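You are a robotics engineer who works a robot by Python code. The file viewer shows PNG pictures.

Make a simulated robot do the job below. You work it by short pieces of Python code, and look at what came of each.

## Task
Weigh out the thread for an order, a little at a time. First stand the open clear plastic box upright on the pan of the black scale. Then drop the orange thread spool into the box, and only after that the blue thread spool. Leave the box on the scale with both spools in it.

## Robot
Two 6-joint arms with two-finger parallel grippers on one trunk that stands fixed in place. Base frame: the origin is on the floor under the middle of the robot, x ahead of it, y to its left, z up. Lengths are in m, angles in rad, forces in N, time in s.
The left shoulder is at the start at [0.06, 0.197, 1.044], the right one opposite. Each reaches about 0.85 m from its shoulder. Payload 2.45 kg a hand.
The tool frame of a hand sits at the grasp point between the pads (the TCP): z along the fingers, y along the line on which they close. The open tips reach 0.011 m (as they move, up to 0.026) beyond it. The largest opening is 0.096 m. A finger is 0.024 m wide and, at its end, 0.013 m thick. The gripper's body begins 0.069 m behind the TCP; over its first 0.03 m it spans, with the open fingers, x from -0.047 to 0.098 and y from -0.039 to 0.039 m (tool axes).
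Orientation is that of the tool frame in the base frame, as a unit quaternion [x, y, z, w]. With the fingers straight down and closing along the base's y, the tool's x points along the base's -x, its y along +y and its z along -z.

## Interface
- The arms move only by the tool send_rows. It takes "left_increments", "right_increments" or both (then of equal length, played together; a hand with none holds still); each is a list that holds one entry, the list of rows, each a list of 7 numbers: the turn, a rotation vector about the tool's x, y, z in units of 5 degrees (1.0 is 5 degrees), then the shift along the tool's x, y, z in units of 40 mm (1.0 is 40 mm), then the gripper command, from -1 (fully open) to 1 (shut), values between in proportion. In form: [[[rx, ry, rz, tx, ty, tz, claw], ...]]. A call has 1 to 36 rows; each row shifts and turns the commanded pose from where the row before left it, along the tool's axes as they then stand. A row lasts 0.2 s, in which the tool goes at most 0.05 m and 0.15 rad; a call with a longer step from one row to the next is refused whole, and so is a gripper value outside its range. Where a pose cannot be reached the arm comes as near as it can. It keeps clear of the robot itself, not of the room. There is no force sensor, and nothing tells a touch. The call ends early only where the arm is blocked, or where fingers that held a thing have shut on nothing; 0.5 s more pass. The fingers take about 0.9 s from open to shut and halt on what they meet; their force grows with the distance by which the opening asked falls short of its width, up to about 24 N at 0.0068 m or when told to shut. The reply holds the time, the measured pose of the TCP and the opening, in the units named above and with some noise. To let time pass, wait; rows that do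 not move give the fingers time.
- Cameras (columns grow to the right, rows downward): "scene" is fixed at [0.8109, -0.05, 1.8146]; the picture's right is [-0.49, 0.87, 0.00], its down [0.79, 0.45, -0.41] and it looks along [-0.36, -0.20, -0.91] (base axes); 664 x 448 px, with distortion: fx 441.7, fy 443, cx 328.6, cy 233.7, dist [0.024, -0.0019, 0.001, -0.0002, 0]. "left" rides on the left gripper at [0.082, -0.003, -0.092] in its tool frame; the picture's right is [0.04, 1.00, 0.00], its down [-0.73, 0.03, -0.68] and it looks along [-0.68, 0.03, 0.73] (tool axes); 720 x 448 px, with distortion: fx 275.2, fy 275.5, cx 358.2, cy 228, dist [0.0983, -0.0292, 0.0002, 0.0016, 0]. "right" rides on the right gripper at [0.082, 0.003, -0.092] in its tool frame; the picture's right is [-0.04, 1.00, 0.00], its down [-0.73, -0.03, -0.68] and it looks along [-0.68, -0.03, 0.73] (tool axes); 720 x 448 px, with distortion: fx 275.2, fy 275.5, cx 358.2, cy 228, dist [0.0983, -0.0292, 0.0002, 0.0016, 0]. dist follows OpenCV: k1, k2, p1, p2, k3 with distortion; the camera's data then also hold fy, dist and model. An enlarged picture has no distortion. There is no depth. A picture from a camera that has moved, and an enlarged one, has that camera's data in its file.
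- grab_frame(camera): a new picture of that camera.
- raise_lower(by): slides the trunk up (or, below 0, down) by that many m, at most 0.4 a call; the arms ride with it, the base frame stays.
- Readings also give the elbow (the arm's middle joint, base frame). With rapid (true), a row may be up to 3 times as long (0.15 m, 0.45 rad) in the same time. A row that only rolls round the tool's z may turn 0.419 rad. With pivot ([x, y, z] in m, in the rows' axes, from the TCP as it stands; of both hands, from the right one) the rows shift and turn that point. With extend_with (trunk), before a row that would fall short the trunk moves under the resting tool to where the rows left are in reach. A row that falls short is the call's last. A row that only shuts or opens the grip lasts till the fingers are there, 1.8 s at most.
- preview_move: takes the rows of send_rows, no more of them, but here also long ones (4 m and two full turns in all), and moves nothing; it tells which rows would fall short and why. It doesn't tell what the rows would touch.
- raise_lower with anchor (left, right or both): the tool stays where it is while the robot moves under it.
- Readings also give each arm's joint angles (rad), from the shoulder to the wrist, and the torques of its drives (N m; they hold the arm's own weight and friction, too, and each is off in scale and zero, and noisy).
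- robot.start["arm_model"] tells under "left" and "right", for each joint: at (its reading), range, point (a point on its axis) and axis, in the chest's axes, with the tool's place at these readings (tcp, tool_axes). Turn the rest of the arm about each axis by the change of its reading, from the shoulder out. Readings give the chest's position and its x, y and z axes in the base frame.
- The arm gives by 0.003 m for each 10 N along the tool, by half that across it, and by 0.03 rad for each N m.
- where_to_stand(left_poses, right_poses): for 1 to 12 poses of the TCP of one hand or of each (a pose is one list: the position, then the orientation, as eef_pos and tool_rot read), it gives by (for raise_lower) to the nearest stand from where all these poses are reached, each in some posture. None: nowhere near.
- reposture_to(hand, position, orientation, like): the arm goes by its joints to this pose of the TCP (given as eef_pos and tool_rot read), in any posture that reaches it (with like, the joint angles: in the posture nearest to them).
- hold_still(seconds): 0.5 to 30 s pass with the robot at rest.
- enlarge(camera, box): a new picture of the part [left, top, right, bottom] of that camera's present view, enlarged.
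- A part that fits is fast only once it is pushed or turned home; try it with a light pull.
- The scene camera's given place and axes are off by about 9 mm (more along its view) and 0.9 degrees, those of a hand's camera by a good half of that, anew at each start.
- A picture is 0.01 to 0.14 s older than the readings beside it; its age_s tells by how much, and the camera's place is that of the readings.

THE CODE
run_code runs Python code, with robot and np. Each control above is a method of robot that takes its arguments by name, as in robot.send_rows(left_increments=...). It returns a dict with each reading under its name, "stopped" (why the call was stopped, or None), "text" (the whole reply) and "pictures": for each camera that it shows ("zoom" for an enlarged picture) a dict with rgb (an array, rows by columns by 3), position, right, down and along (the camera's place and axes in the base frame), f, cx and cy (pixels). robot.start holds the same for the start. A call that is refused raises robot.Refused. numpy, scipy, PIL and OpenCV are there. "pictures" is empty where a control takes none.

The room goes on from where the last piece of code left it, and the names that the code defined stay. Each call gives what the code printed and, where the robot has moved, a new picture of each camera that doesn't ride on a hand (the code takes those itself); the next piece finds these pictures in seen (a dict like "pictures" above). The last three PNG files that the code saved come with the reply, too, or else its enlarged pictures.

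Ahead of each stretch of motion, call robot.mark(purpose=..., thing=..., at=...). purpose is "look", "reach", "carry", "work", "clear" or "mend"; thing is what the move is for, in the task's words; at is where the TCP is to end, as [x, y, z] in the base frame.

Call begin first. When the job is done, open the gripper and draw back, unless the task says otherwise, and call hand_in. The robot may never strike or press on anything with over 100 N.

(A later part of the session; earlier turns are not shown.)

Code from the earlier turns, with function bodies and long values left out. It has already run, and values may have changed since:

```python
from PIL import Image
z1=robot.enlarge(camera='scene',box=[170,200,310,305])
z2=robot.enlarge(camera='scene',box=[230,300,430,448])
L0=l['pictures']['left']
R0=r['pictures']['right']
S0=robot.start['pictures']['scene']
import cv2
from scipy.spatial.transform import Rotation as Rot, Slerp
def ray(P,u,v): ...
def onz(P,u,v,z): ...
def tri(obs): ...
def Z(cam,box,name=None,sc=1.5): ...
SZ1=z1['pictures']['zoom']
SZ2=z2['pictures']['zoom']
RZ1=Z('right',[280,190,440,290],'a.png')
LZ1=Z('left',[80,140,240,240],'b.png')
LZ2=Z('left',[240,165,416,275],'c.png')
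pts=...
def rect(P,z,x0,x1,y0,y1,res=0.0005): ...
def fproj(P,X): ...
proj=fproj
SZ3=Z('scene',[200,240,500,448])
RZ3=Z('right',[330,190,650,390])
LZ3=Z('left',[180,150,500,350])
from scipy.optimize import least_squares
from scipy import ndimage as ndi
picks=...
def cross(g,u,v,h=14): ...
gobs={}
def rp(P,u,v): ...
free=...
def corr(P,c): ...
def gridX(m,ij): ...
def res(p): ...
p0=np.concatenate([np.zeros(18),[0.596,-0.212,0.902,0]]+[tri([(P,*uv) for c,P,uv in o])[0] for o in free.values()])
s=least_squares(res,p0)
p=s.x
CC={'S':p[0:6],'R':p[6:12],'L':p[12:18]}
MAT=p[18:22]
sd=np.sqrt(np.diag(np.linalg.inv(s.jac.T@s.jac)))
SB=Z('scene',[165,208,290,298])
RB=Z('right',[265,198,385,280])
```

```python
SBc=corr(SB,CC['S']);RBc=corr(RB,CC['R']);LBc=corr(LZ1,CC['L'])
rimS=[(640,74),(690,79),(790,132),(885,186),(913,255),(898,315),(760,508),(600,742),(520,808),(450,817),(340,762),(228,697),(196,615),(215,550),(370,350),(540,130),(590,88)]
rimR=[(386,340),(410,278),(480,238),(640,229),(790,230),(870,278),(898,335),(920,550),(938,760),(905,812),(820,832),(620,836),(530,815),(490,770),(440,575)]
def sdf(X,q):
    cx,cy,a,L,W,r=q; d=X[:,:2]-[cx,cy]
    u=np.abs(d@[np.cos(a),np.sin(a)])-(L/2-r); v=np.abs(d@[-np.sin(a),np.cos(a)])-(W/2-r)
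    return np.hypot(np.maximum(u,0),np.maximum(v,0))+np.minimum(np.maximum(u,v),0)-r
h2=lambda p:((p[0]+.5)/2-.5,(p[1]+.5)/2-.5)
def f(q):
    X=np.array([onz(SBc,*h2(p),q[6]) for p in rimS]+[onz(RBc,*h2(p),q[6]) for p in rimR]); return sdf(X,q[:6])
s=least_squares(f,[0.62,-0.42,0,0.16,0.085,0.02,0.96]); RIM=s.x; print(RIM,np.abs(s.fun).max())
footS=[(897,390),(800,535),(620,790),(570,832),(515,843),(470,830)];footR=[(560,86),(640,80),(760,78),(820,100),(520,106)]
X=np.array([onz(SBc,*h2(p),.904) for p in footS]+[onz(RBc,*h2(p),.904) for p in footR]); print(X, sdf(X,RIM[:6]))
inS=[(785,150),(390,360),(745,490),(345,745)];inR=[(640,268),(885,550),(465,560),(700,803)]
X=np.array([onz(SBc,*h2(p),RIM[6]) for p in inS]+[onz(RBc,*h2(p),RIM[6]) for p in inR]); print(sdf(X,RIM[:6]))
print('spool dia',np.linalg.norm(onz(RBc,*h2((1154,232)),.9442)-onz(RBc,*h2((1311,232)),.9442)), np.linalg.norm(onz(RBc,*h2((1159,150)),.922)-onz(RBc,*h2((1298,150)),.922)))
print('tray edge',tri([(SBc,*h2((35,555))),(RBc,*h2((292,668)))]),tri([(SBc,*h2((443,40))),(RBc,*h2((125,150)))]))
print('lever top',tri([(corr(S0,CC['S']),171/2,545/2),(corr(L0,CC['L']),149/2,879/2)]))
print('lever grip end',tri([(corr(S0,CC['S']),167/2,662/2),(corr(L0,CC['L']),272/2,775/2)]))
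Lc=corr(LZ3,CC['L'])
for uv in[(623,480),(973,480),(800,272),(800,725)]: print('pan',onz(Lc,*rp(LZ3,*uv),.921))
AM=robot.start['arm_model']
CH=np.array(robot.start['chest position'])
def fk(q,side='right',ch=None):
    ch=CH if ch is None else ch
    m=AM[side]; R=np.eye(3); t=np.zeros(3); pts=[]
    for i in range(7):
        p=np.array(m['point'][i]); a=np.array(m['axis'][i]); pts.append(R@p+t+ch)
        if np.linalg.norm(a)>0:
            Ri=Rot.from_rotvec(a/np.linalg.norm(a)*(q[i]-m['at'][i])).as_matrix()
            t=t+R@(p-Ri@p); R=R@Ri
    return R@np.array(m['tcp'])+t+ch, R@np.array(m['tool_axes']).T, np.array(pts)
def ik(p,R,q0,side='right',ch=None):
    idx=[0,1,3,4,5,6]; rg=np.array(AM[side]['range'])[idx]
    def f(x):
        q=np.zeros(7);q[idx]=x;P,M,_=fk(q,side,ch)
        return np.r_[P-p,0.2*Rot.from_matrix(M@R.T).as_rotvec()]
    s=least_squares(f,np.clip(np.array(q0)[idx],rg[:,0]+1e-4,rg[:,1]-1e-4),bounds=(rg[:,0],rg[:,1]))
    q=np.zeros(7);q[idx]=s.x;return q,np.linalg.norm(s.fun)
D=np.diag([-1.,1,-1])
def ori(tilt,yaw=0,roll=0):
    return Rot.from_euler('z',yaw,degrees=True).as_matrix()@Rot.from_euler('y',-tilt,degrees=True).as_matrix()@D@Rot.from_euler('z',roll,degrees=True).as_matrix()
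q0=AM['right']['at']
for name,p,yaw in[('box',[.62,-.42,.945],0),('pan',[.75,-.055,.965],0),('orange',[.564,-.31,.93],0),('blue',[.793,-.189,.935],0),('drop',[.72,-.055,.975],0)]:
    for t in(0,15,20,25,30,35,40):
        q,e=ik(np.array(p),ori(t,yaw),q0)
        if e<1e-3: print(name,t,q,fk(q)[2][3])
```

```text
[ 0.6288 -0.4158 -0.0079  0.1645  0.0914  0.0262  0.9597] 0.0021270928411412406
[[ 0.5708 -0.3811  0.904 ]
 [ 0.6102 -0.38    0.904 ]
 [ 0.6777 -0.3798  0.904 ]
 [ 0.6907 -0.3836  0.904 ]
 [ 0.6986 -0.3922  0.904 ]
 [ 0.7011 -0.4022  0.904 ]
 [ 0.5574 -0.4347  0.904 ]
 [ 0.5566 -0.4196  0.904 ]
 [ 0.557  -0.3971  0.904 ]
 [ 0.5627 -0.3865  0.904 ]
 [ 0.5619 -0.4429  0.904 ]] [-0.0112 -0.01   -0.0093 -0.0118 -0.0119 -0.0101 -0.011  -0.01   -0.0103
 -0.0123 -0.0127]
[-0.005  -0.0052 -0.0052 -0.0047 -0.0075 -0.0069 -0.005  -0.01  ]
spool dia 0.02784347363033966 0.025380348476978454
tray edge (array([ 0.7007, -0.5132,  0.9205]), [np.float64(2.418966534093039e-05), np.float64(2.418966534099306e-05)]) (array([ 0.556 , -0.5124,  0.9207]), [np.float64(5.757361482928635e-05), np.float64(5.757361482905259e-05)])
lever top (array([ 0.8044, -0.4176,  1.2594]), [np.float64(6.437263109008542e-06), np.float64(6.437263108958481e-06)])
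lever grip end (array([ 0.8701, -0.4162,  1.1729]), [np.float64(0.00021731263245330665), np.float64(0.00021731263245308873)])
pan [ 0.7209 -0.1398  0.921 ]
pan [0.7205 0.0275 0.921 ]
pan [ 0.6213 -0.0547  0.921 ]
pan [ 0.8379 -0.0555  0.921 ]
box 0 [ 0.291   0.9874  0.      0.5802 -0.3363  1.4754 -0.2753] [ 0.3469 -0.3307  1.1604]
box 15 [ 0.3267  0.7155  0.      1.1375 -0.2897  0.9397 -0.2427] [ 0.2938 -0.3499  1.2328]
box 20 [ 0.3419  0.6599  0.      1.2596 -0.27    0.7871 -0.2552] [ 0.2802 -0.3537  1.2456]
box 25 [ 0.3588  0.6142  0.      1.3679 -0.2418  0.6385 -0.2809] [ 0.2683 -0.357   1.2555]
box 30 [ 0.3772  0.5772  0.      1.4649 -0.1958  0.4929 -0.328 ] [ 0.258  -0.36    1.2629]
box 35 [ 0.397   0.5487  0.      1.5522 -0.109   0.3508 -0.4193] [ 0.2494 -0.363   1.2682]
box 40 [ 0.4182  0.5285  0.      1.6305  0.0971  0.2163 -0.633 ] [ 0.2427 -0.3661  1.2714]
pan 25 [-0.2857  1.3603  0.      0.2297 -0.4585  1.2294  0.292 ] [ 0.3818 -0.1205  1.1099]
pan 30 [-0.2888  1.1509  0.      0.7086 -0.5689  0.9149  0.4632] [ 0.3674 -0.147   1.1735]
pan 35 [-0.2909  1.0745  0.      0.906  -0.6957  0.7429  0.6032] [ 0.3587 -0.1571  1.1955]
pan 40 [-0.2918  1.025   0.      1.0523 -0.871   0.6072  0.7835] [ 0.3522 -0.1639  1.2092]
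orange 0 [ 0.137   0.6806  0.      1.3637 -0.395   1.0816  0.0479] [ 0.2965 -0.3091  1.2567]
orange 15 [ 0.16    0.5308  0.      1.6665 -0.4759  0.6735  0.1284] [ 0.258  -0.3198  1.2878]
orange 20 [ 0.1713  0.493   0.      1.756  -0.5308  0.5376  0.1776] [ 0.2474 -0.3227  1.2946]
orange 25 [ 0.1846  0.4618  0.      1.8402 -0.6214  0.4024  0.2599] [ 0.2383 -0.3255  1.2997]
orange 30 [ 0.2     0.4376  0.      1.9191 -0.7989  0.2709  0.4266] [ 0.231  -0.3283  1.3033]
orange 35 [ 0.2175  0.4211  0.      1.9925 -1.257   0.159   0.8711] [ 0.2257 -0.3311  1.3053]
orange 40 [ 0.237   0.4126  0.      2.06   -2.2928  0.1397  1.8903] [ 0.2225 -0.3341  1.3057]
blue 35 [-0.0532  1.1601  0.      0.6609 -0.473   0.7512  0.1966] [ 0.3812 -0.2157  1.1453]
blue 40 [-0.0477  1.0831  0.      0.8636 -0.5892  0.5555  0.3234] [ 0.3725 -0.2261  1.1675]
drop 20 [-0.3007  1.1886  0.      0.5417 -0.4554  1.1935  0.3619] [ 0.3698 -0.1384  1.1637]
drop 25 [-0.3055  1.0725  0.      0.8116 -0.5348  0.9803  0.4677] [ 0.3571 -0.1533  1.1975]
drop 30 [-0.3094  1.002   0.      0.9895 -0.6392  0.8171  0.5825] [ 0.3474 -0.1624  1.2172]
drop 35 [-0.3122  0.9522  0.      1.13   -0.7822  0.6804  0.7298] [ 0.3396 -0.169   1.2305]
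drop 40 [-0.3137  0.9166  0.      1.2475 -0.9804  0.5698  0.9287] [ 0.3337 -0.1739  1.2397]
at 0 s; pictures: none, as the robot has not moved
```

```python
from scipy.interpolate import CubicSpline, BSpline
def meas(r,side='right'):
    return np.array(r[side+'_eef_pos'],float),Rot.from_quat(r[side+'_tool_rot']).as_matrix()
def claw(w): return float(np.clip(1-2*w/0.096,-1,1))
def curve(ctrl,n=600):
    c=np.array(ctrl,float); k=min(2,len(c)-1)
    t=np.r_[np.zeros(k),np.linspace(0,1,len(c)-k+1),np.ones(k)]
    X=BSpline(t,c,k)(np.linspace(0,1,n)); s=np.r_[0,np.cumsum(np.linalg.norm(np.diff(X,axis=0),axis=1))]
    return X,s
def prof(n,ramp=2.5):
    t=np.arange(n)+.5; v=np.minimum(1,np.minimum(t,n-t)/ramp); return np.cumsum(v)/v.sum()
def path(ctrl,Ra,Rb,ga,gb,step=0.04,n=None,rspan=(0,1),gspan=(0,1)):
    X,s=curve(ctrl); rv=Rot.from_matrix(Ra.T@Rb).as_rotvec()
    def mk(n):
        u=prof(n); P=np.stack([np.interp(u*s[-1],s,X[:,i]) for i in range(3)],1)
        ur=np.clip((u-rspan[0])/(rspan[1]-rspan[0]),0,1); ug=np.clip((u-gspan[0])/(gspan[1]-gspan[0]),0,1)
        ok=np.diff(np.r_[0,u]).max()*s[-1]<=step and np.diff(np.r_[0,ur]).max()*np.linalg.norm(rv)<0.13
        return [(P[i],Ra@Rot.from_rotvec(rv*ur[i]).as_matrix(),ga+(gb-ga)*ug[i]) for i in range(n)],ok
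    if n: return mk(n)[0]
    for n in range(2,80):
        w,ok=mk(n)
        if ok: return w
def rows(p,R,W):
    out=[]
    for P,M,g in W:
        out.append([*map(float,Rot.from_matrix(R.T@M).as_rotvec()/np.radians(5)),*map(float,R.T@(P-p)/0.04),float(g)]); p,R=P,M
    return out
rr=[robot.grab_frame(camera='scene') for _ in range(3)]
for r in rr: print({k:v for k,v in r.items() if k not in('pictures',)})
pR,RR=meas(robot.start); pL,RL=meas(robot.start,'left')
R30=ori(30,-0.4)
W=[(np.array(p),R30,-1) for p in([.59,-.416,1.0],[.617,-.416,.952],[.617,-.416,1.04],[.68,-.25,1.04],[.73,-.056,1.03],[.736,-.056,.972],[.69,-.056,1.04])]
print(robot.preview_move(right_increments=[rows(pR,RR,W)])['text'])
lf=np.array([pL+[0,-.06,-.011],pL+[0,-.08,.03],pL+[-.09,-.02,.07]])
def segd(P,a,b):
    t=np.clip((P-a)@(b-a)/((b-a)@(b-a)),0,1); return np.linalg.norm(P-a-t[:,None]*(b-a),axis=1).min()
for P,M,g in W:
    q,e=ik(P,M,q0); J=fk(q)[2]; print(P,q,round(e,4),round(min(segd(lf,J[i],J[i+1]) for i in(1,2,3,4)),3))
```

```text
{'stopped': None, 'text': 'taken', 'taken': ''}
{'stopped': None, 'text': 'taken', 'taken': ''}
{'stopped': None, 'text': 'taken', 'taken': ''}
every row is in reach
[ 0.59  -0.416  1.   ] [ 0.3533  0.4222  0.      1.5455 -0.2033  0.5691 -0.3035] 0.0 0.278
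[ 0.617 -0.416  0.952] [ 0.3661  0.5563  0.      1.4837 -0.2149  0.4959 -0.2963] 0.0 0.274
[ 0.617 -0.416  1.04 ] [ 0.3058  0.465   0.      1.3426 -0.2041  0.735  -0.284 ] 0.0 0.268
[ 0.68 -0.25  1.04] [-0.0299  0.6336  0.      1.2529 -0.4702  0.769   0.2025] 0.0 0.167
[ 0.73  -0.056  1.03 ] [-0.3342  1.0284  0.      0.7511 -0.5577  1.0076  0.4647] 0.0 0.065
[ 0.736 -0.056  0.972] [-0.2991  1.0724  0.      0.8514 -0.605   0.8685  0.5279] 0.0 0.083
[ 0.69  -0.056  1.04 ] [-0.3637  0.8521  0.      1.0752 -0.6247  0.9006  0.5945] 0.0 0.051
at 0 s; pictures: scene
```

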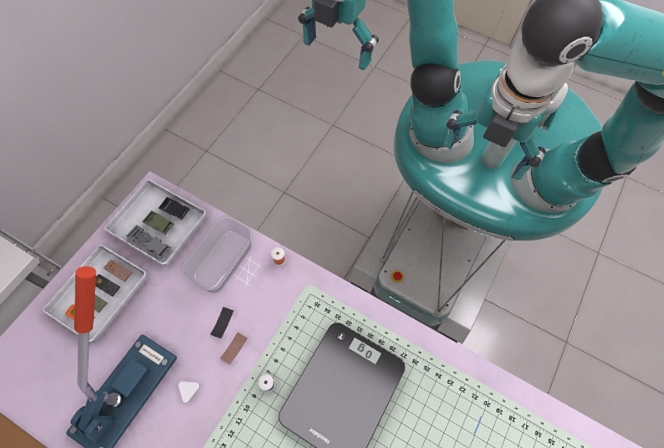

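```python
st={'p':pR,'R':RR,'g':-1.0}
def go(W,left=None):
    kw={'right_increments':[rows(st['p'],st['R'],W)]}
    if left is not None: kw['left_increments']=[left]
    r=robot.send_rows(**kw)
    st['p'],st['R'],st['g']=W[-1]; st['r']=r
    p,R=meas(r)
    print('stopped',r['stopped'],'t',r['time_s'],'pos',p,'err',p-st['p'],'rot err',Rot.from_matrix(R@st['R'].T).as_rotvec(),'w',r['right_grip_width'])
    return r
gB=np.array([.617,-.4157,.953]); pre=gB-0.04*R30[:,2]
W=path([pR,pre-0.13*R30[:,2],pre],RR,R30,-1,-1,step=0.045,rspan=(0,.9))
WL=path([pL,pL+[0,.115,0]],RL,RL,-1,-1,n=len(W))
print(len(W),robot.preview_move(right_increments=[rows(pR,RR,W)],left_increments=[rows(pL,RL,WL)])['text'])
robot.mark(purpose='reach',thing='open clear plastic box',at=gB.tolist())
r=go(W,rows(pL,RL,WL)); print(r['text']); print(r['pictures'].keys())
def snap(cam,name,sc=2):
    P=robot.grab_frame(camera=cam)['pictures'][cam]; im=Image.fromarray(P['rgb']); im.resize((im.width*sc,im.height*sc),Image.LANCZOS).save(name); return P
def Z2(cam,box,name):
    P=Z(cam,box); im=Image.fromarray(P['rgb']); im.resize((im.width*2,im.height*2),Image.LANCZOS).save(name); return P
R1=snap('right','a.png'); R1z=Z2('right',[200,110,520,310],'b.png'); S1z=Z2('scene',[150,170,310,300],'c.png')
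print({k:v for k,v in R1.items() if k!='rgb'})
```

```text
12 every row is in reach
stopped None t 3.6 pos [ 0.5964 -0.4138  0.9899] err [-0.0006  0.0018  0.0023] rot err [ 0.0045  0.0016 -0.0022] w 0.096
time_s: 3.6
left_eef_pos: [0.3706, 0.0863, 1.2696]
left_tool_rot: [0.001, 1.0, -0.001, 0.0]
left_grip_width: 0.096
left_joint angles: [-0.695, 0.272, 0.0, 1.173, -0.281, 1.909, 0.627]
left_joint torques: [-3.34, -7.16, 0.01, -5.03, 0.1, 0.06, 0.01]
left_elbow: [0.1542, 0.2299, 1.3637]
right_eef_pos: [0.5964, -0.4138, 0.9899]
right_tool_rot: [0.005, 0.966, 0.001, 0.258]
right_grip_width: 0.096
right_joint angles: [0.347, 0.449, 0.0, 1.531, -0.211, 0.56, -0.29]
right_joint torques: [-4.96, -13.2, 0.09, -6.69, 0.01, -0.98, 0.04]
right_elbow: [0.2271, -0.3506, 1.2909]
left joints allow a turn about the tool's z of: [3.491, -2.269]
right joints allow a turn about the tool's z of: [3.316, -2.618]
trunk travel left (down, up): [-0.519, 0.071]
chest position: [0.001, 0.0001, 1.0428]
chest axes: [[1.0, -0.0002, -0.0005], [0.0002, 1.0, 0.0], [0.0005, 0.0, 1.0]]
dict_keys([])
{'position': array([ 0.4807, -0.4103,  1.0297]), 'right': array([0.0439, 0.9988, 0.0216]), 'down': array([ 0.2972, -0.0337,  0.9543]), 'along': array([ 0.9538, -0.0354, -0.2984]), 'f': 275.2, 'cx': 358.2, 'cy': 228.0, 'fy': 275.5, 'dist': array([ 0.0983, -0.0292,  0.0002,  0.0016,  0.    ]), 'model': 'radial', 'age_s': 0.035}
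at 4 s; pictures: scene, a.png, b.png, c.png
```

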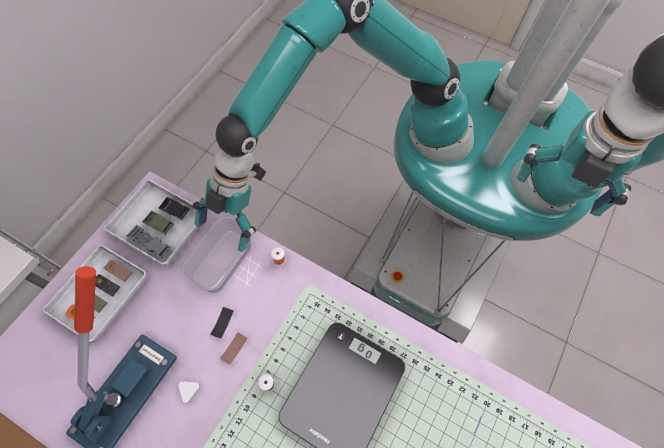

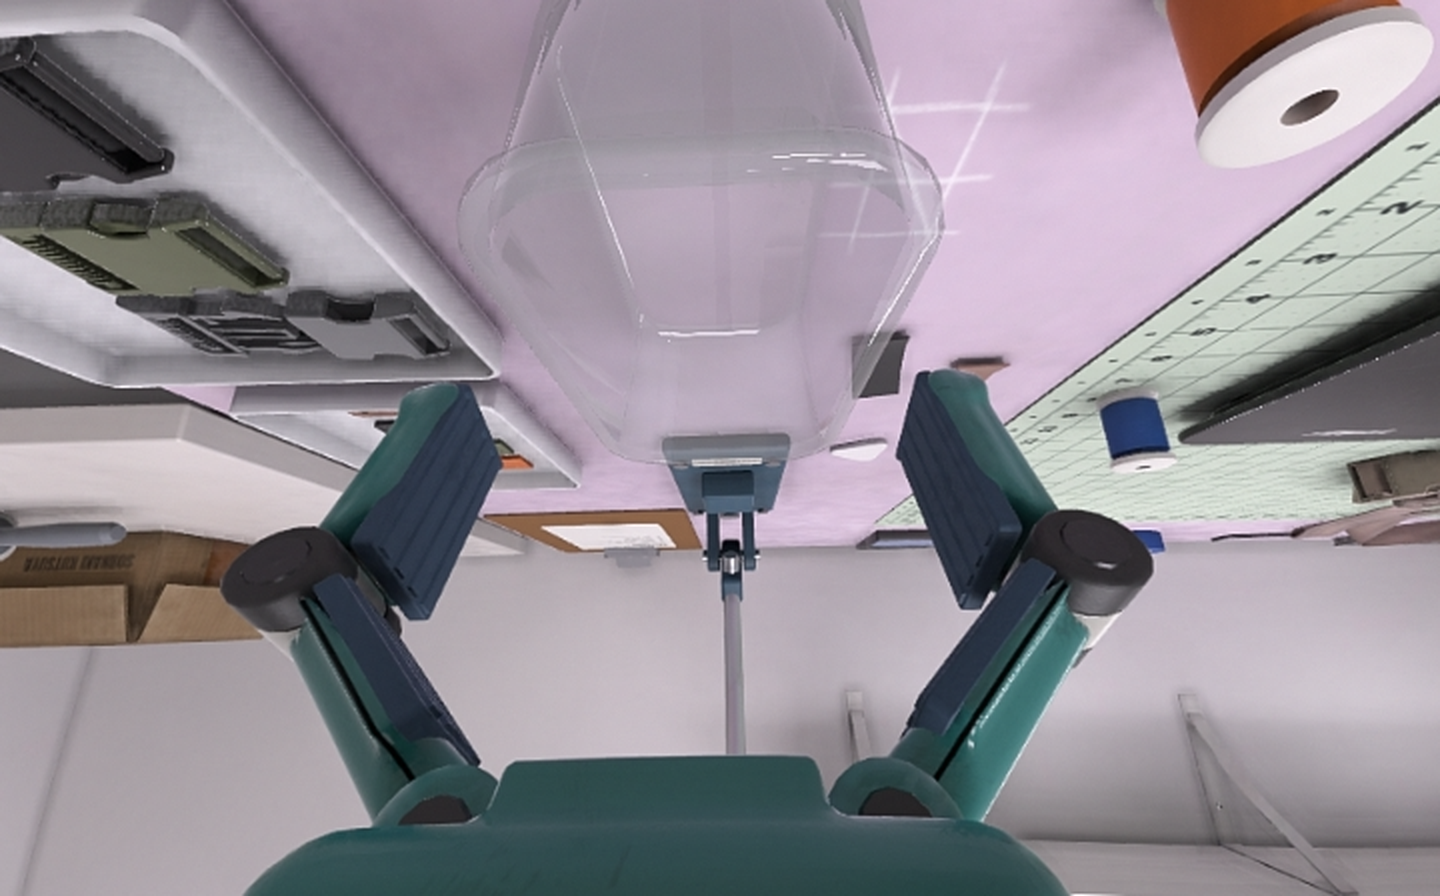

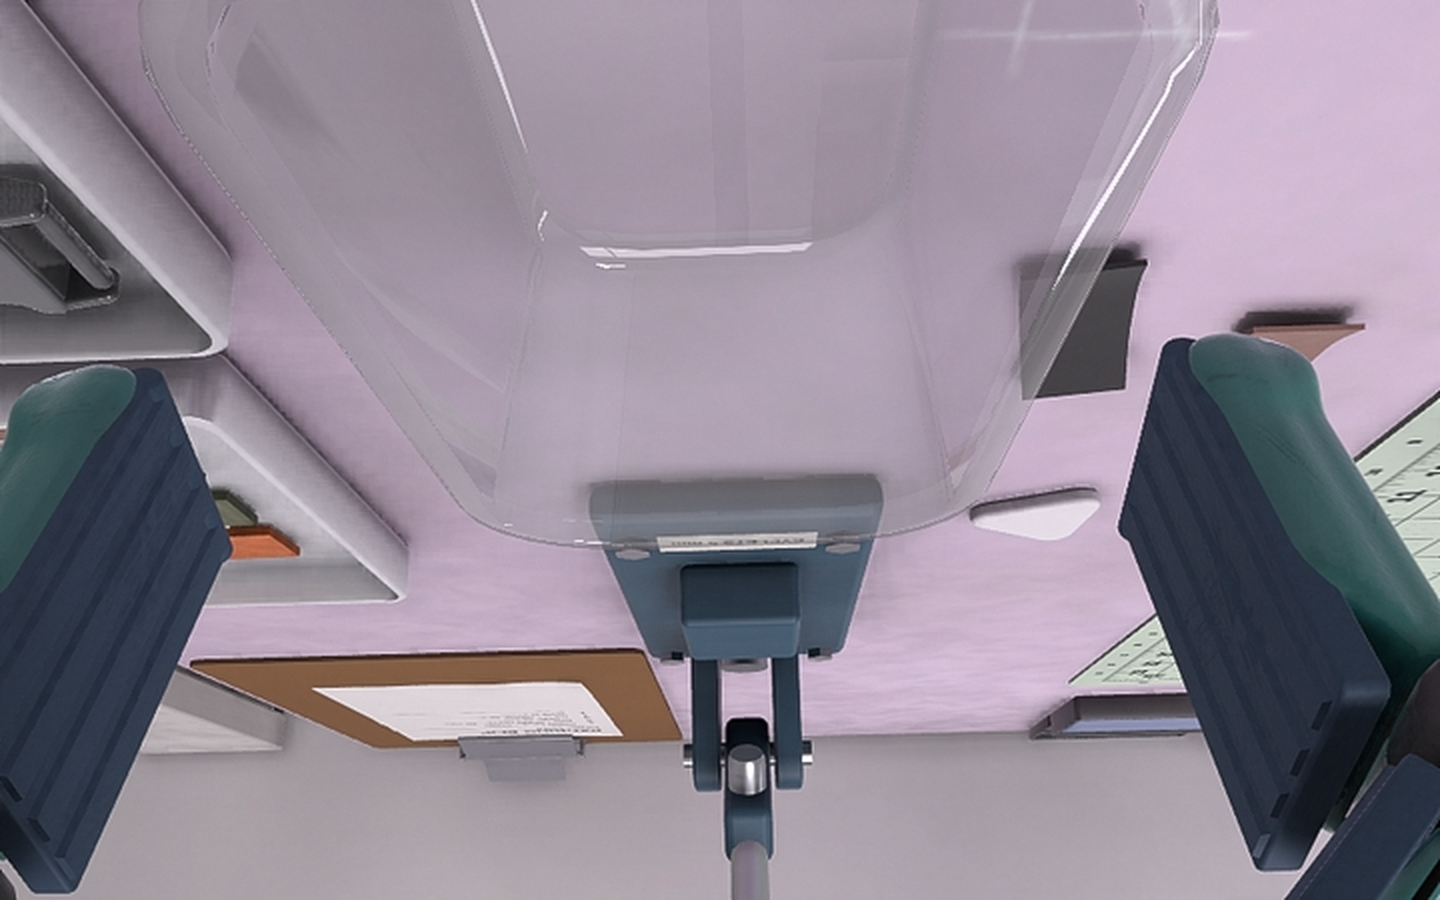

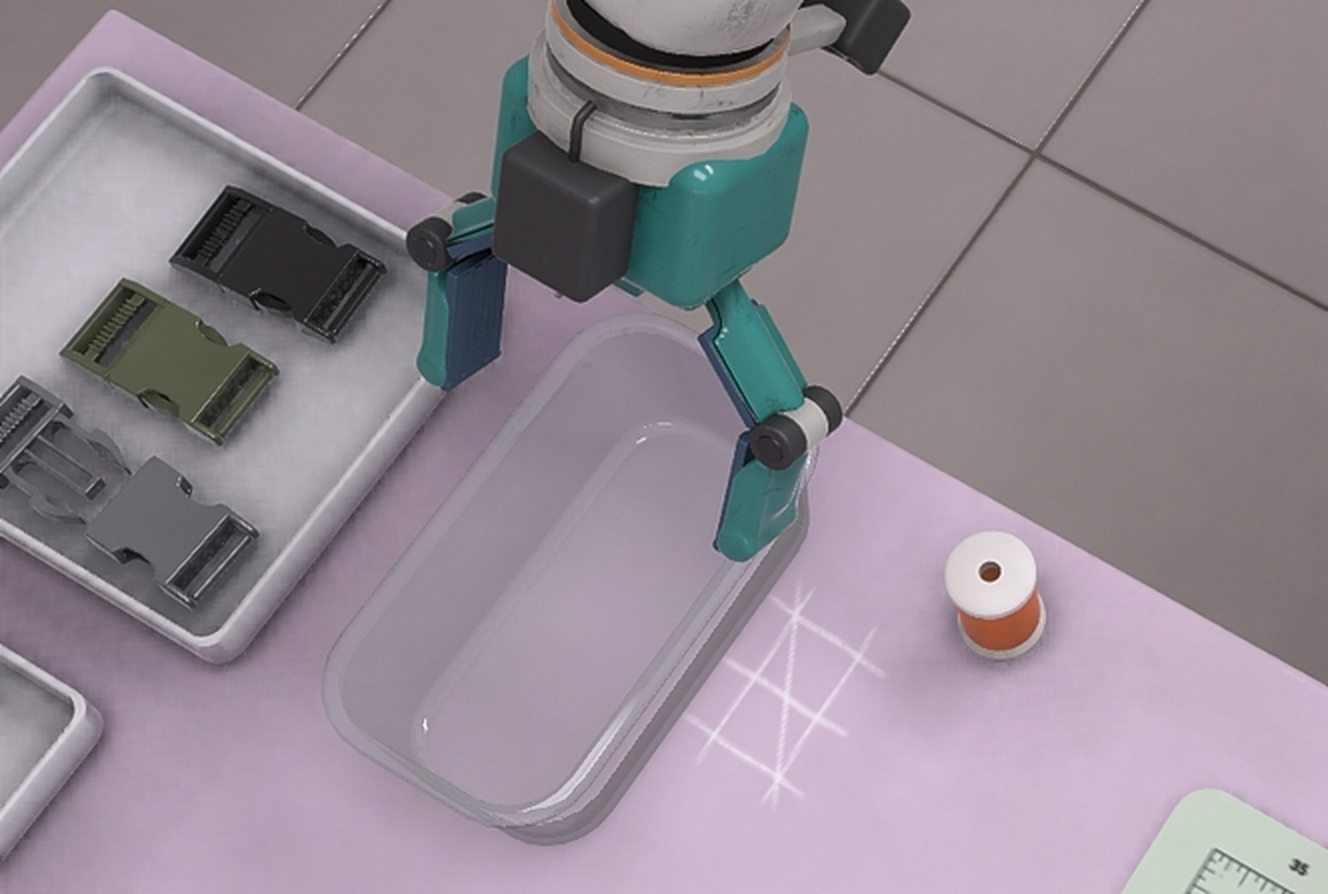

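```python
for nm,c in(('raw',np.zeros(6)),('corr',CC['R'])):
    P=corr(R1z,c); F=corr(R1,c); print(nm)
    for z in(.9597,.957):
        print(z,[onz(P,*h2(p),z)[:2] for p in[(190,150),(290,283),(430,470),(1180,104),(1105,260),(1010,445),(730,545)]], onz(F,*h2((700,133)),z))
    p,R=meas(r)
    for uv,x in[((162,372),.012),((232,552),-.012),((1164,343),.012),((1118,528),-.012)]:
        o,d=ray(P,*h2(uv)); ot=R.T@(o-p); dt=R.T@d; t=(np.sign(dt[1])*.048-ot[1])/dt[1]; t2=(.011-ot[2])/dt[2]; print(ot+dt*t,ot+dt*t2,o+d*t2)
    print('orange',tri([(F,*h2((1310,107))),(corr(RZ1,c),414.5,132.5)]),tri([(F,*h2((1310,107))),(corr(SZ1,CC['S']),492,226.5)]))
    print('blue',tri([(F,*h2((1144,467))),(corr(RZ1,c),637.5,439.5)]),tri([(F,*h2((1144,467))),(corr(SZ2,CC['S']),136,249)]))
```

```text
raw
0.9597 [array([ 0.5801, -0.4623]), array([ 0.6057, -0.4623]), array([ 0.6674, -0.4626]), array([ 0.5799, -0.3708]), array([ 0.6081, -0.3705]), array([ 0.6655, -0.3708]), array([ 0.7149, -0.4161])] [ 0.5456 -0.4142  0.9597]
0.957 [array([ 0.5839, -0.4643]), array([ 0.6106, -0.4644]), array([ 0.6747, -0.4646]), array([ 0.5837, -0.3693]), array([ 0.613, -0.369]), array([ 0.6727, -0.3693]), array([ 0.7239, -0.4163])] [ 0.5481 -0.4143  0.957 ]
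[ 0.0184 -0.048  -0.003 ] [ 0.0087 -0.0559  0.011 ] [ 0.5938 -0.4697  0.9758]
[-0.0025 -0.048  -0.0037] [-0.0163 -0.0564  0.011 ] [ 0.6155 -0.4704  0.9883]
[0.0011 0.048  0.0216] [0.0085 0.0438 0.011 ] [ 0.5949 -0.3699  0.9763]
[-0.0264  0.048   0.0218] [-0.0163  0.0437  0.011 ] [ 0.6164 -0.3703  0.9887]
orange (array([ 0.5632, -0.3124,  0.9459]), [np.float64(8.7774194626698e-05), np.float64(8.777419462662916e-05)]) (array([ 0.5646, -0.3103,  0.9442]), [np.float64(0.00026971377099390905), np.float64(0.00026971377099391117)])
blue (array([ 0.7906, -0.1911,  0.9472]), [np.float64(0.0004976736502438183), np.float64(0.0004976736502439695)]) (array([ 0.7929, -0.1888,  0.9462]), [np.float64(0.00010793397792903445), np.float64(0.00010793397792924304)])
corr
0.9597 [array([ 0.5778, -0.4604]), array([ 0.6033, -0.4604]), array([ 0.6649, -0.4607]), array([ 0.5774, -0.3696]), array([ 0.6055, -0.3693]), array([ 0.6628, -0.3695]), array([ 0.7122, -0.4144])] [ 0.5435 -0.4126  0.9597]
0.957 [array([ 0.5816, -0.4624]), array([ 0.6082, -0.4624]), array([ 0.6721, -0.4627]), array([ 0.5813, -0.3681]), array([ 0.6105, -0.3677]), array([ 0.67 , -0.368]), array([ 0.7213, -0.4147])] [ 0.546  -0.4128  0.957 ]
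[ 0.0182 -0.048  -0.0006] [ 0.0101 -0.0546  0.011 ] [ 0.5927 -0.4683  0.9751]
[-0.0034 -0.048  -0.0014] [-0.0151 -0.0551  0.011 ] [ 0.6145 -0.469   0.9876]
[0.0054 0.048  0.0175] [0.01   0.0454 0.011 ] [ 0.5937 -0.3683  0.9756]
[-0.0211  0.048   0.0176] [-0.0149  0.0454  0.011 ] [ 0.6152 -0.3686  0.988 ]
orange (array([ 0.5624, -0.3106,  0.9454]), [np.float64(0.0007130270610160489), np.float64(0.000713027061015861)]) (array([ 0.5637, -0.3097,  0.9437]), [np.float64(0.0008081279055428525), np.float64(0.0008081279055429499)])
blue (array([ 0.791 , -0.1884,  0.9467]), [np.float64(0.0009978752980172776), np.float64(0.0009978752980172247)]) (array([ 0.7922, -0.1879,  0.9459]), [np.float64(0.0010674605544655552), np.float64(0.0010674605544654808)])
at 4 s; pictures: none, as the robot has not moved
```

```python
p1,M1=meas(r); pl1,Ml1=meas(r,'left')
Sc=corr(S1z,CC['S'])
for uv,t in[((446,388),[-.012,-.048,.011]),((500,352),[.012,-.048,.011]),((714,546),[-.012,.048,.011])]:
    X=p1+M1@t; print(X,onz(Sc,*h2(uv),X[2])-X)
fing=[('R',R1z,h2((162,372)),(1,-1),p1,M1),('R',R1z,h2((232,552)),(-1,-1),p1,M1),('R',R1z,h2((1164,343)),(1,1),p1,M1),('R',R1z,h2((1118,528)),(-1,1),p1,M1),
('S',S1z,h2((446,388)),(-1,-1),p1,M1),('S',S1z,h2((500,352)),(1,-1),p1,M1),('S',S1z,h2((714,546)),(-1,1),p1,M1),
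('L',L0,h2((481,371)),(1,-1),pL,RL),('L',L0,h2((505,449)),(-1,-1),pL,RL),('L',L0,h2((930,388)),(1,1),pL,RL),('L',L0,h2((901,464)),(-1,1),pL,RL)]
free2={k:list(v) for k,v in free.items()}
free2['orange'].append(('R1',R1,h2((1310,107)))); free2['blue'].append(('R1',R1,h2((1144,467))))
def res2(p):
    C={'S':p[0:6],'R':p[6:12],'L':p[12:18]}; m=p[18:22]; r=[]; abc=p[40:43]
    N={'S':np.zeros(6),'R':p[43:49],'L':p[49:55],'R1':p[55:61]}
    CW={k:C[k[0]]+N[k] for k in N}
    r.append((p[43:61].reshape(3,6)/[.002,.002,.002,.0007,.0007,.0007]).ravel())
    for k in C:
        r.append(((proj(corr(picks[k][0],CW[k]),gridX(m,gobs[k]))-gobs[k][:,2:])/0.5).ravel())
        s=1 if k=='S' else 0.6
        r.append(C[k][:3]/(0.012*s)); r.append(C[k][3:]/(0.008*s))
    for n,(k,o) in enumerate(free2.items()):
        X=p[22+3*n:25+3*n]
        for c,P,uv in o: r.append((proj(corr(P,CW[c]),X)[0]-uv)/0.7)
    for c,P,uv,sg,pp,MM in fing:
        r.append((proj(corr(P,C[c]),pp+MM@(abc*[sg[0],sg[1],1]))[0]-uv)/(3 if c=='R' else 2))
    r.append((abc-[.012,.048,.011])/.001)
    return np.concatenate(r)
s=least_squares(res2,np.r_[p0,.012,.048,.011,np.zeros(18)]); pp=s.x
CC={'S':pp[0:6],'R':pp[6:12],'L':pp[12:18]}; MAT=pp[18:22]
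print(CC,MAT,pp[40:43],pp[43:].reshape(3,6),np.abs(s.fun).max())
PT={k:pp[22+3*n:25+3*n] for n,k in enumerate(free2)}; print(PT)
SBc=corr(SB,CC['S']);RBc=corr(RB,CC['R']+pp[43:49]); P=corr(R1z,CC['R']+pp[55:61]);F=corr(R1,CC['R']+pp[55:61])
rim1=[(190,150),(290,283),(430,470),(1180,104),(1105,260),(1010,445),(730,545)]
def f(q):
    X=np.array([onz(SBc,*h2(p),q[6]) for p in rimS]+[onz(RBc,*h2(p),q[6]) for p in rimR]+[onz(P,*h2(p),q[6]) for p in rim1]+[onz(F,*h2((700,133)),q[6])]); return sdf(X,q[:6])
RIM=least_squares(f,RIM).x; print(RIM)
P=corr(R1z,CC['R']); print([onz(P,*h2(p),RIM[6]+.001)[:2] for p in rim1], p1)
```

```text
[ 0.6118 -0.4619  0.9861] [-0.0029 -0.0086  0.    ]
[ 0.591  -0.4617  0.9742] [-0.0032 -0.0081  0.    ]
[ 0.6127 -0.3659  0.9866] [-0.0022 -0.006   0.    ]
{'S': array([ 0.0028,  0.0048, -0.0205,  0.0014,  0.0094,  0.0004]), 'R': array([-0.0019,  0.0036, -0.0031,  0.0054, -0.0031,  0.0009]), 'L': array([-0.0007, -0.0039, -0.0046,  0.0033, -0.0024,  0.0016])} [ 0.5948 -0.2075  0.9004 -0.0003] [0.0118 0.0484 0.0104] [[ 0.      0.0001 -0.0006  0.0001 -0.0001 -0.    ]
 [-0.0002 -0.0006 -0.0003 -0.0002  0.0002  0.0002]
 [-0.0003  0.0001  0.0001 -0.      0.     -0.    ]] 1.7062045633078982
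{'orange': array([ 0.5648, -0.3049,  0.9411]), 'blue': array([ 0.7929, -0.1819,  0.9435]), 'disp1': array([ 0.6318, -0.0807,  0.9184]), 'disp2': array([ 0.6562, -0.0199,  0.9188]), 'T': array([ 0.6479, -0.1048,  0.9213]), 'chalk': array([ 0.6431, -0.3614,  0.8988])}
[ 0.6297 -0.4099 -0.0005  0.1656  0.0913  0.0276  0.9573]
[array([ 0.5786, -0.4555]), array([ 0.6039, -0.4555]), array([ 0.6647, -0.4555]), array([ 0.5778, -0.366 ]), array([ 0.6055, -0.3655]), array([ 0.662 , -0.3655]), array([ 0.7111, -0.4097])] [ 0.5964 -0.4138  0.9899]
at 4 s; pictures: none, as the robot has not moved
```

```python
st['p'],st['R']=p1.copy(),M1.copy()
R30=ori(30,0)
gB=np.array([.617,-.4102,.951])
W=path([p1,np.array([.600,-.4102,.984]),np.array([.606,-.4102,.972]),gB],M1,R30,-1,-1,n=5,rspan=(0,.4))
robot.mark(purpose='reach',thing='open clear plastic box',at=gB.tolist())
r=go(W)
R2=snap('right','a.png'); S2z=Z2('scene',[150,170,310,300],'c.png')
```

```text
stopped None t 5.2 pos [ 0.6181 -0.4105  0.9498] err [ 0.0011 -0.0003 -0.0012] rot err [-0.0039 -0.0022 -0.001 ] w 0.096
at 5 s; pictures: scene, a.png, c.png
```

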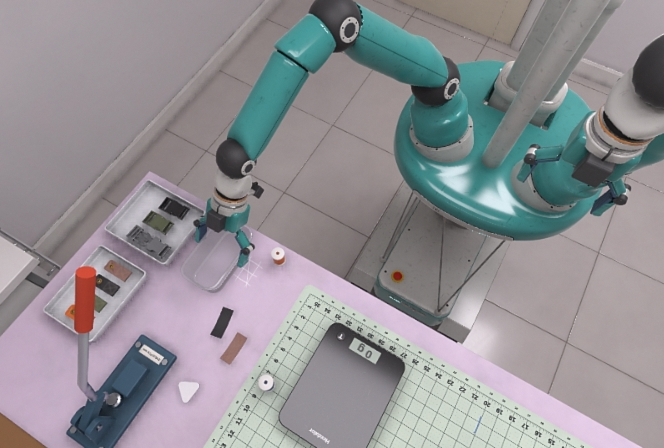

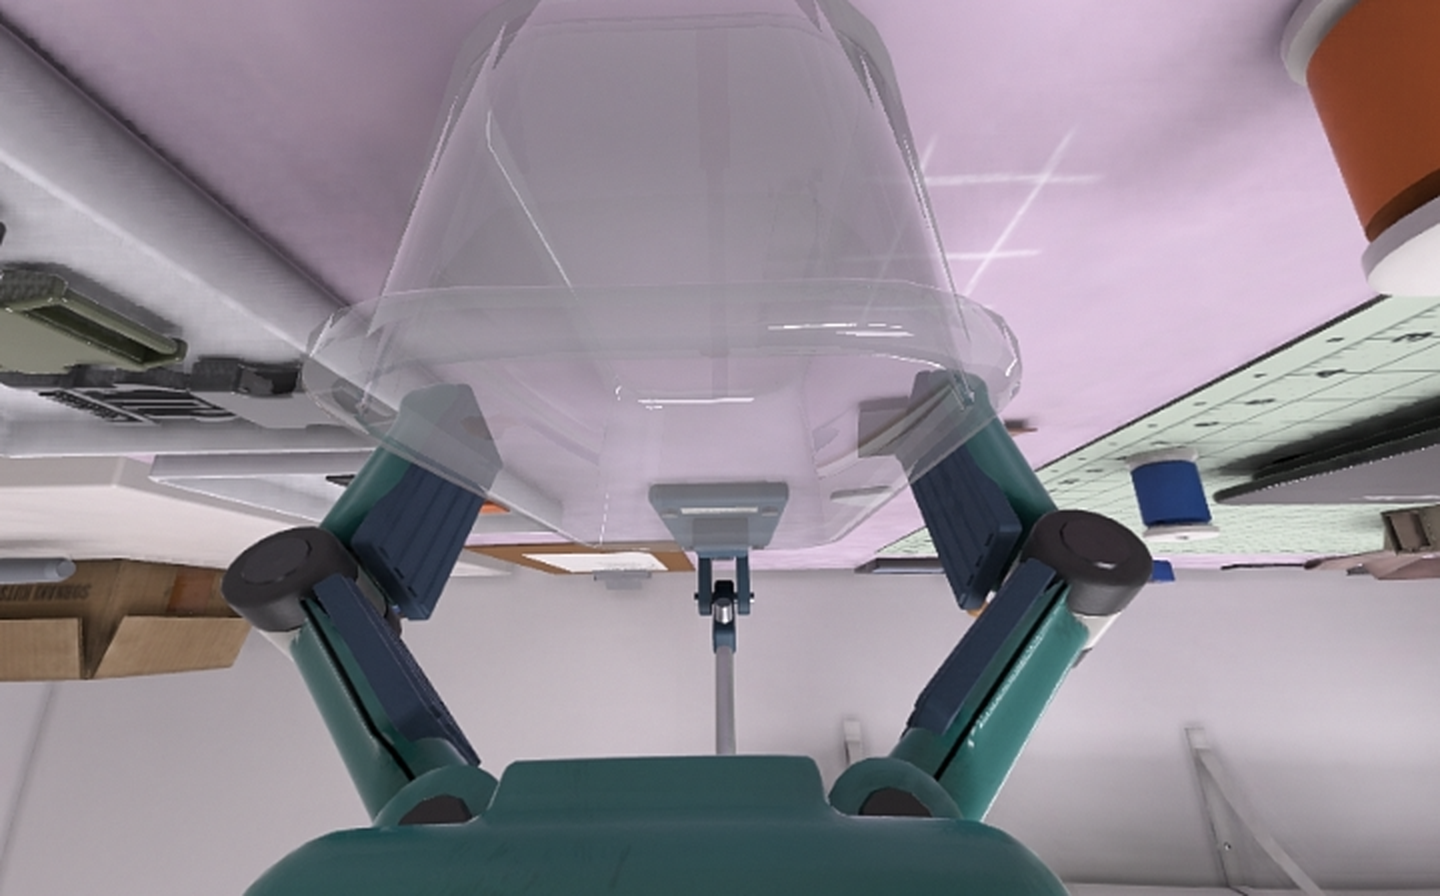

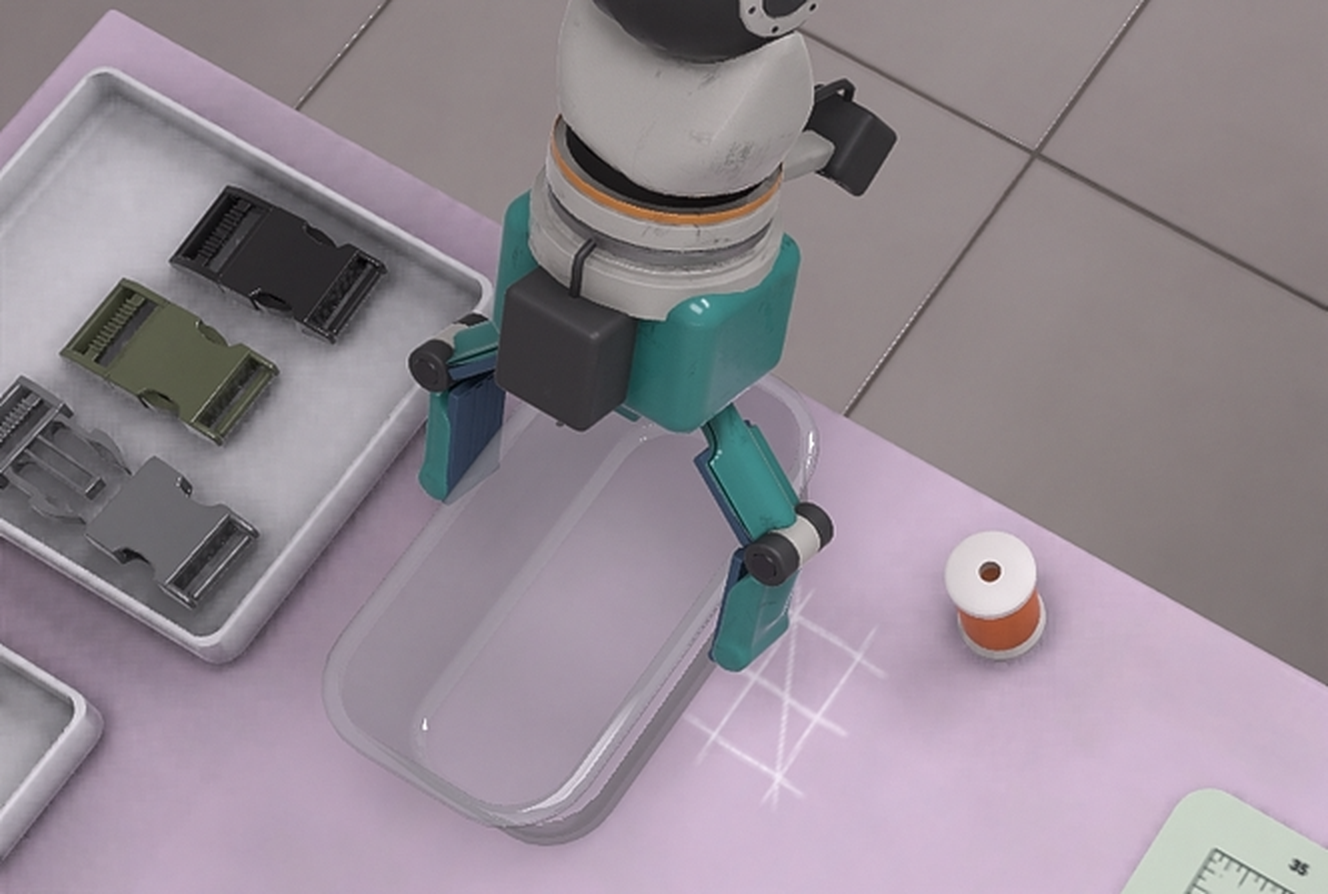

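```python
g=claw(.083)
r=go([(st['p'],st['R'],g)])
if 0.085<r['right_grip_width']<0.094:
    tB=np.array([.7355,-.0503,.971])
    robot.mark(purpose='carry',thing='open clear plastic box',at=tB.tolist())
    W=path([gB,[.617,-.410,1.036],[.66,-.25,1.036],[.7355,-.0503,1.036],tB+[0,0,.012]],R30,R30,g,g,step=.036)
    print(np.array([w[0] for w in W])); t=robot.preview_move(right_increments=[rows(st['p'],st['R'],W)])['text']; print(t)
    if t.startswith('every'): r=go(W)
R3=snap('right','a.png'); L3z=Z2('left',[210,170,370,270],'b.png'); S3z=Z2('scene',[230,280,450,448],'c.png')
```

```text
stopped None t 6.0 pos [ 0.6171 -0.4092  0.9515] err [0.0001 0.001  0.0005] rot err [-0.0039 -0.0022 -0.001 ] w 0.09
[[ 0.617  -0.4101  0.9577]
 [ 0.6176 -0.4078  0.9778]
 [ 0.621  -0.3951  1.0086]
 [ 0.6278 -0.3697  1.0289]
 [ 0.6364 -0.338   1.0358]
 [ 0.6453 -0.3055  1.036 ]
 [ 0.655  -0.2732  1.036 ]
 [ 0.6654 -0.2411  1.036 ]
 [ 0.6762 -0.2092  1.036 ]
 [ 0.6876 -0.1775  1.036 ]
 [ 0.6993 -0.1459  1.036 ]
 [ 0.7112 -0.1145  1.0339]
 [ 0.7228 -0.0838  1.0266]
 [ 0.7326 -0.0579  1.0082]
 [ 0.7353 -0.0507  0.9897]
 [ 0.7355 -0.0503  0.983 ]]
every row is in reach
stopped None t 9.7 pos [ 0.7325 -0.0511  0.9807] err [-0.003  -0.0008 -0.0023] rot err [-0.0077 -0.0003 -0.0021] w 0.09
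at 10 s; pictures: scene, a.png, b.png, c.png
```

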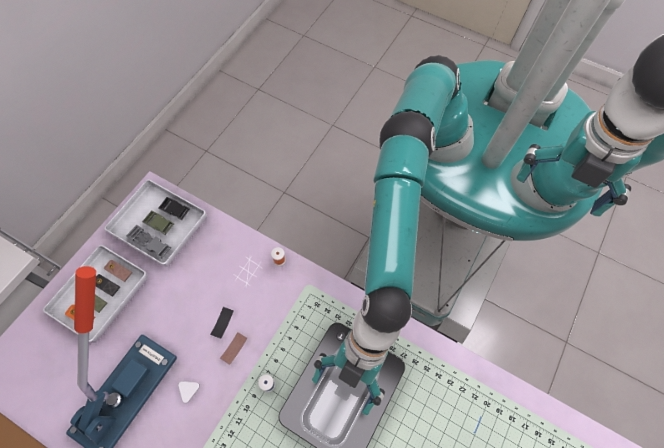

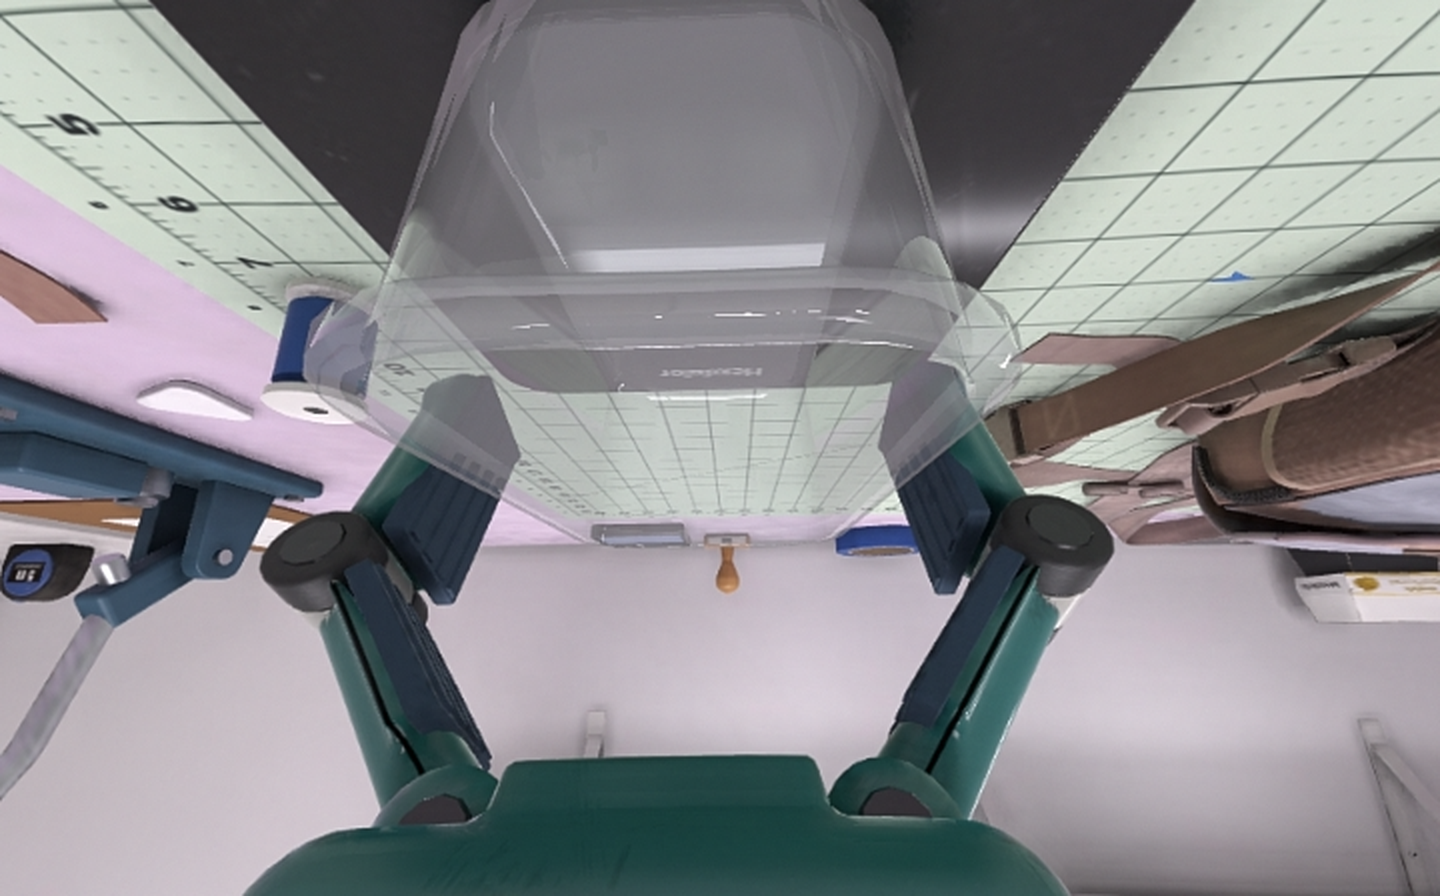

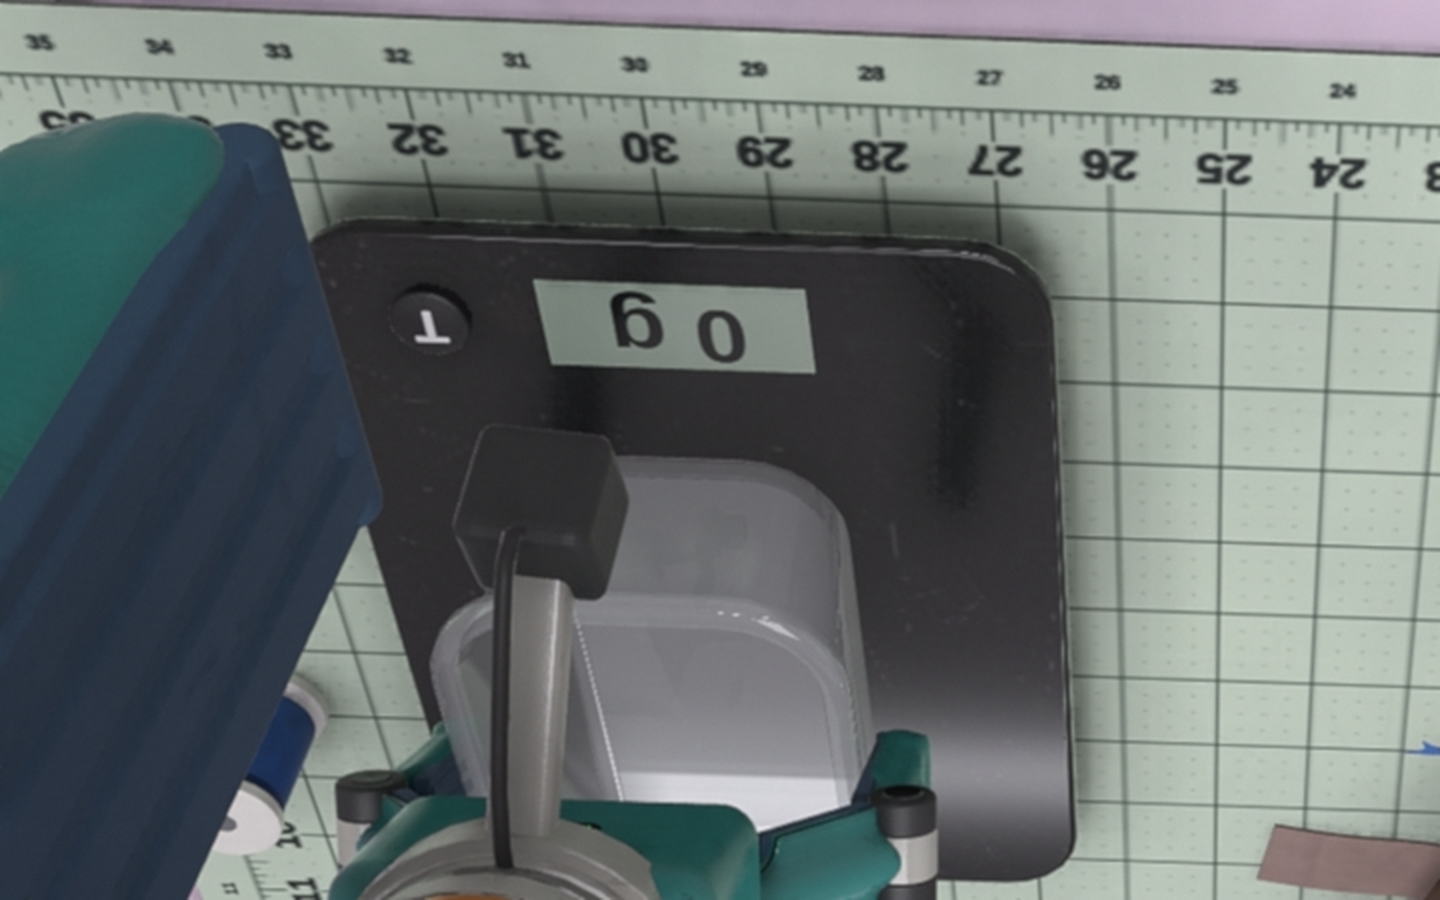

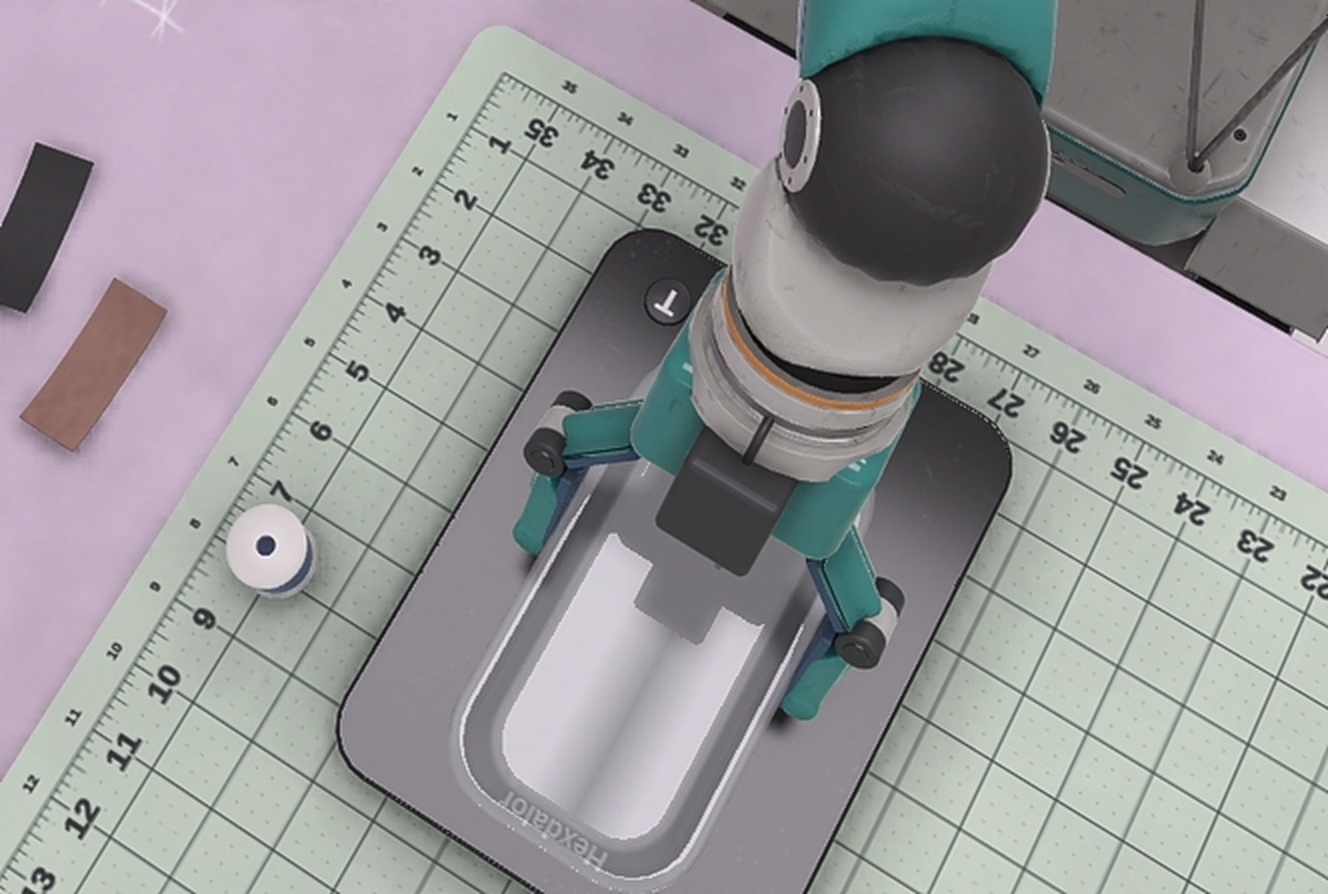

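```python
print(R2['position'],R3['position'],fk(r['right_joint angles'],ch=np.array(r['chest position']))[0])
W=path([st['p'],st['p']+[0.001,0,-.011]],R30,R30,g,g,n=3)
r=go(W)
R4=snap('right','a.png'); L4z=Z2('left',[210,170,370,270],'b.png')
```

```text
[ 0.5001 -0.4069  0.989 ] [ 0.6166 -0.0475  1.0199] [ 0.7335 -0.05    0.9828]
stopped None t 10.5 pos [ 0.7364 -0.0509  0.971 ] err [-0.0001 -0.0006 -0.001 ] rot err [-0.0044 -0.0022  0.0009] w 0.09
at 11 s; pictures: scene, a.png, b.png
```

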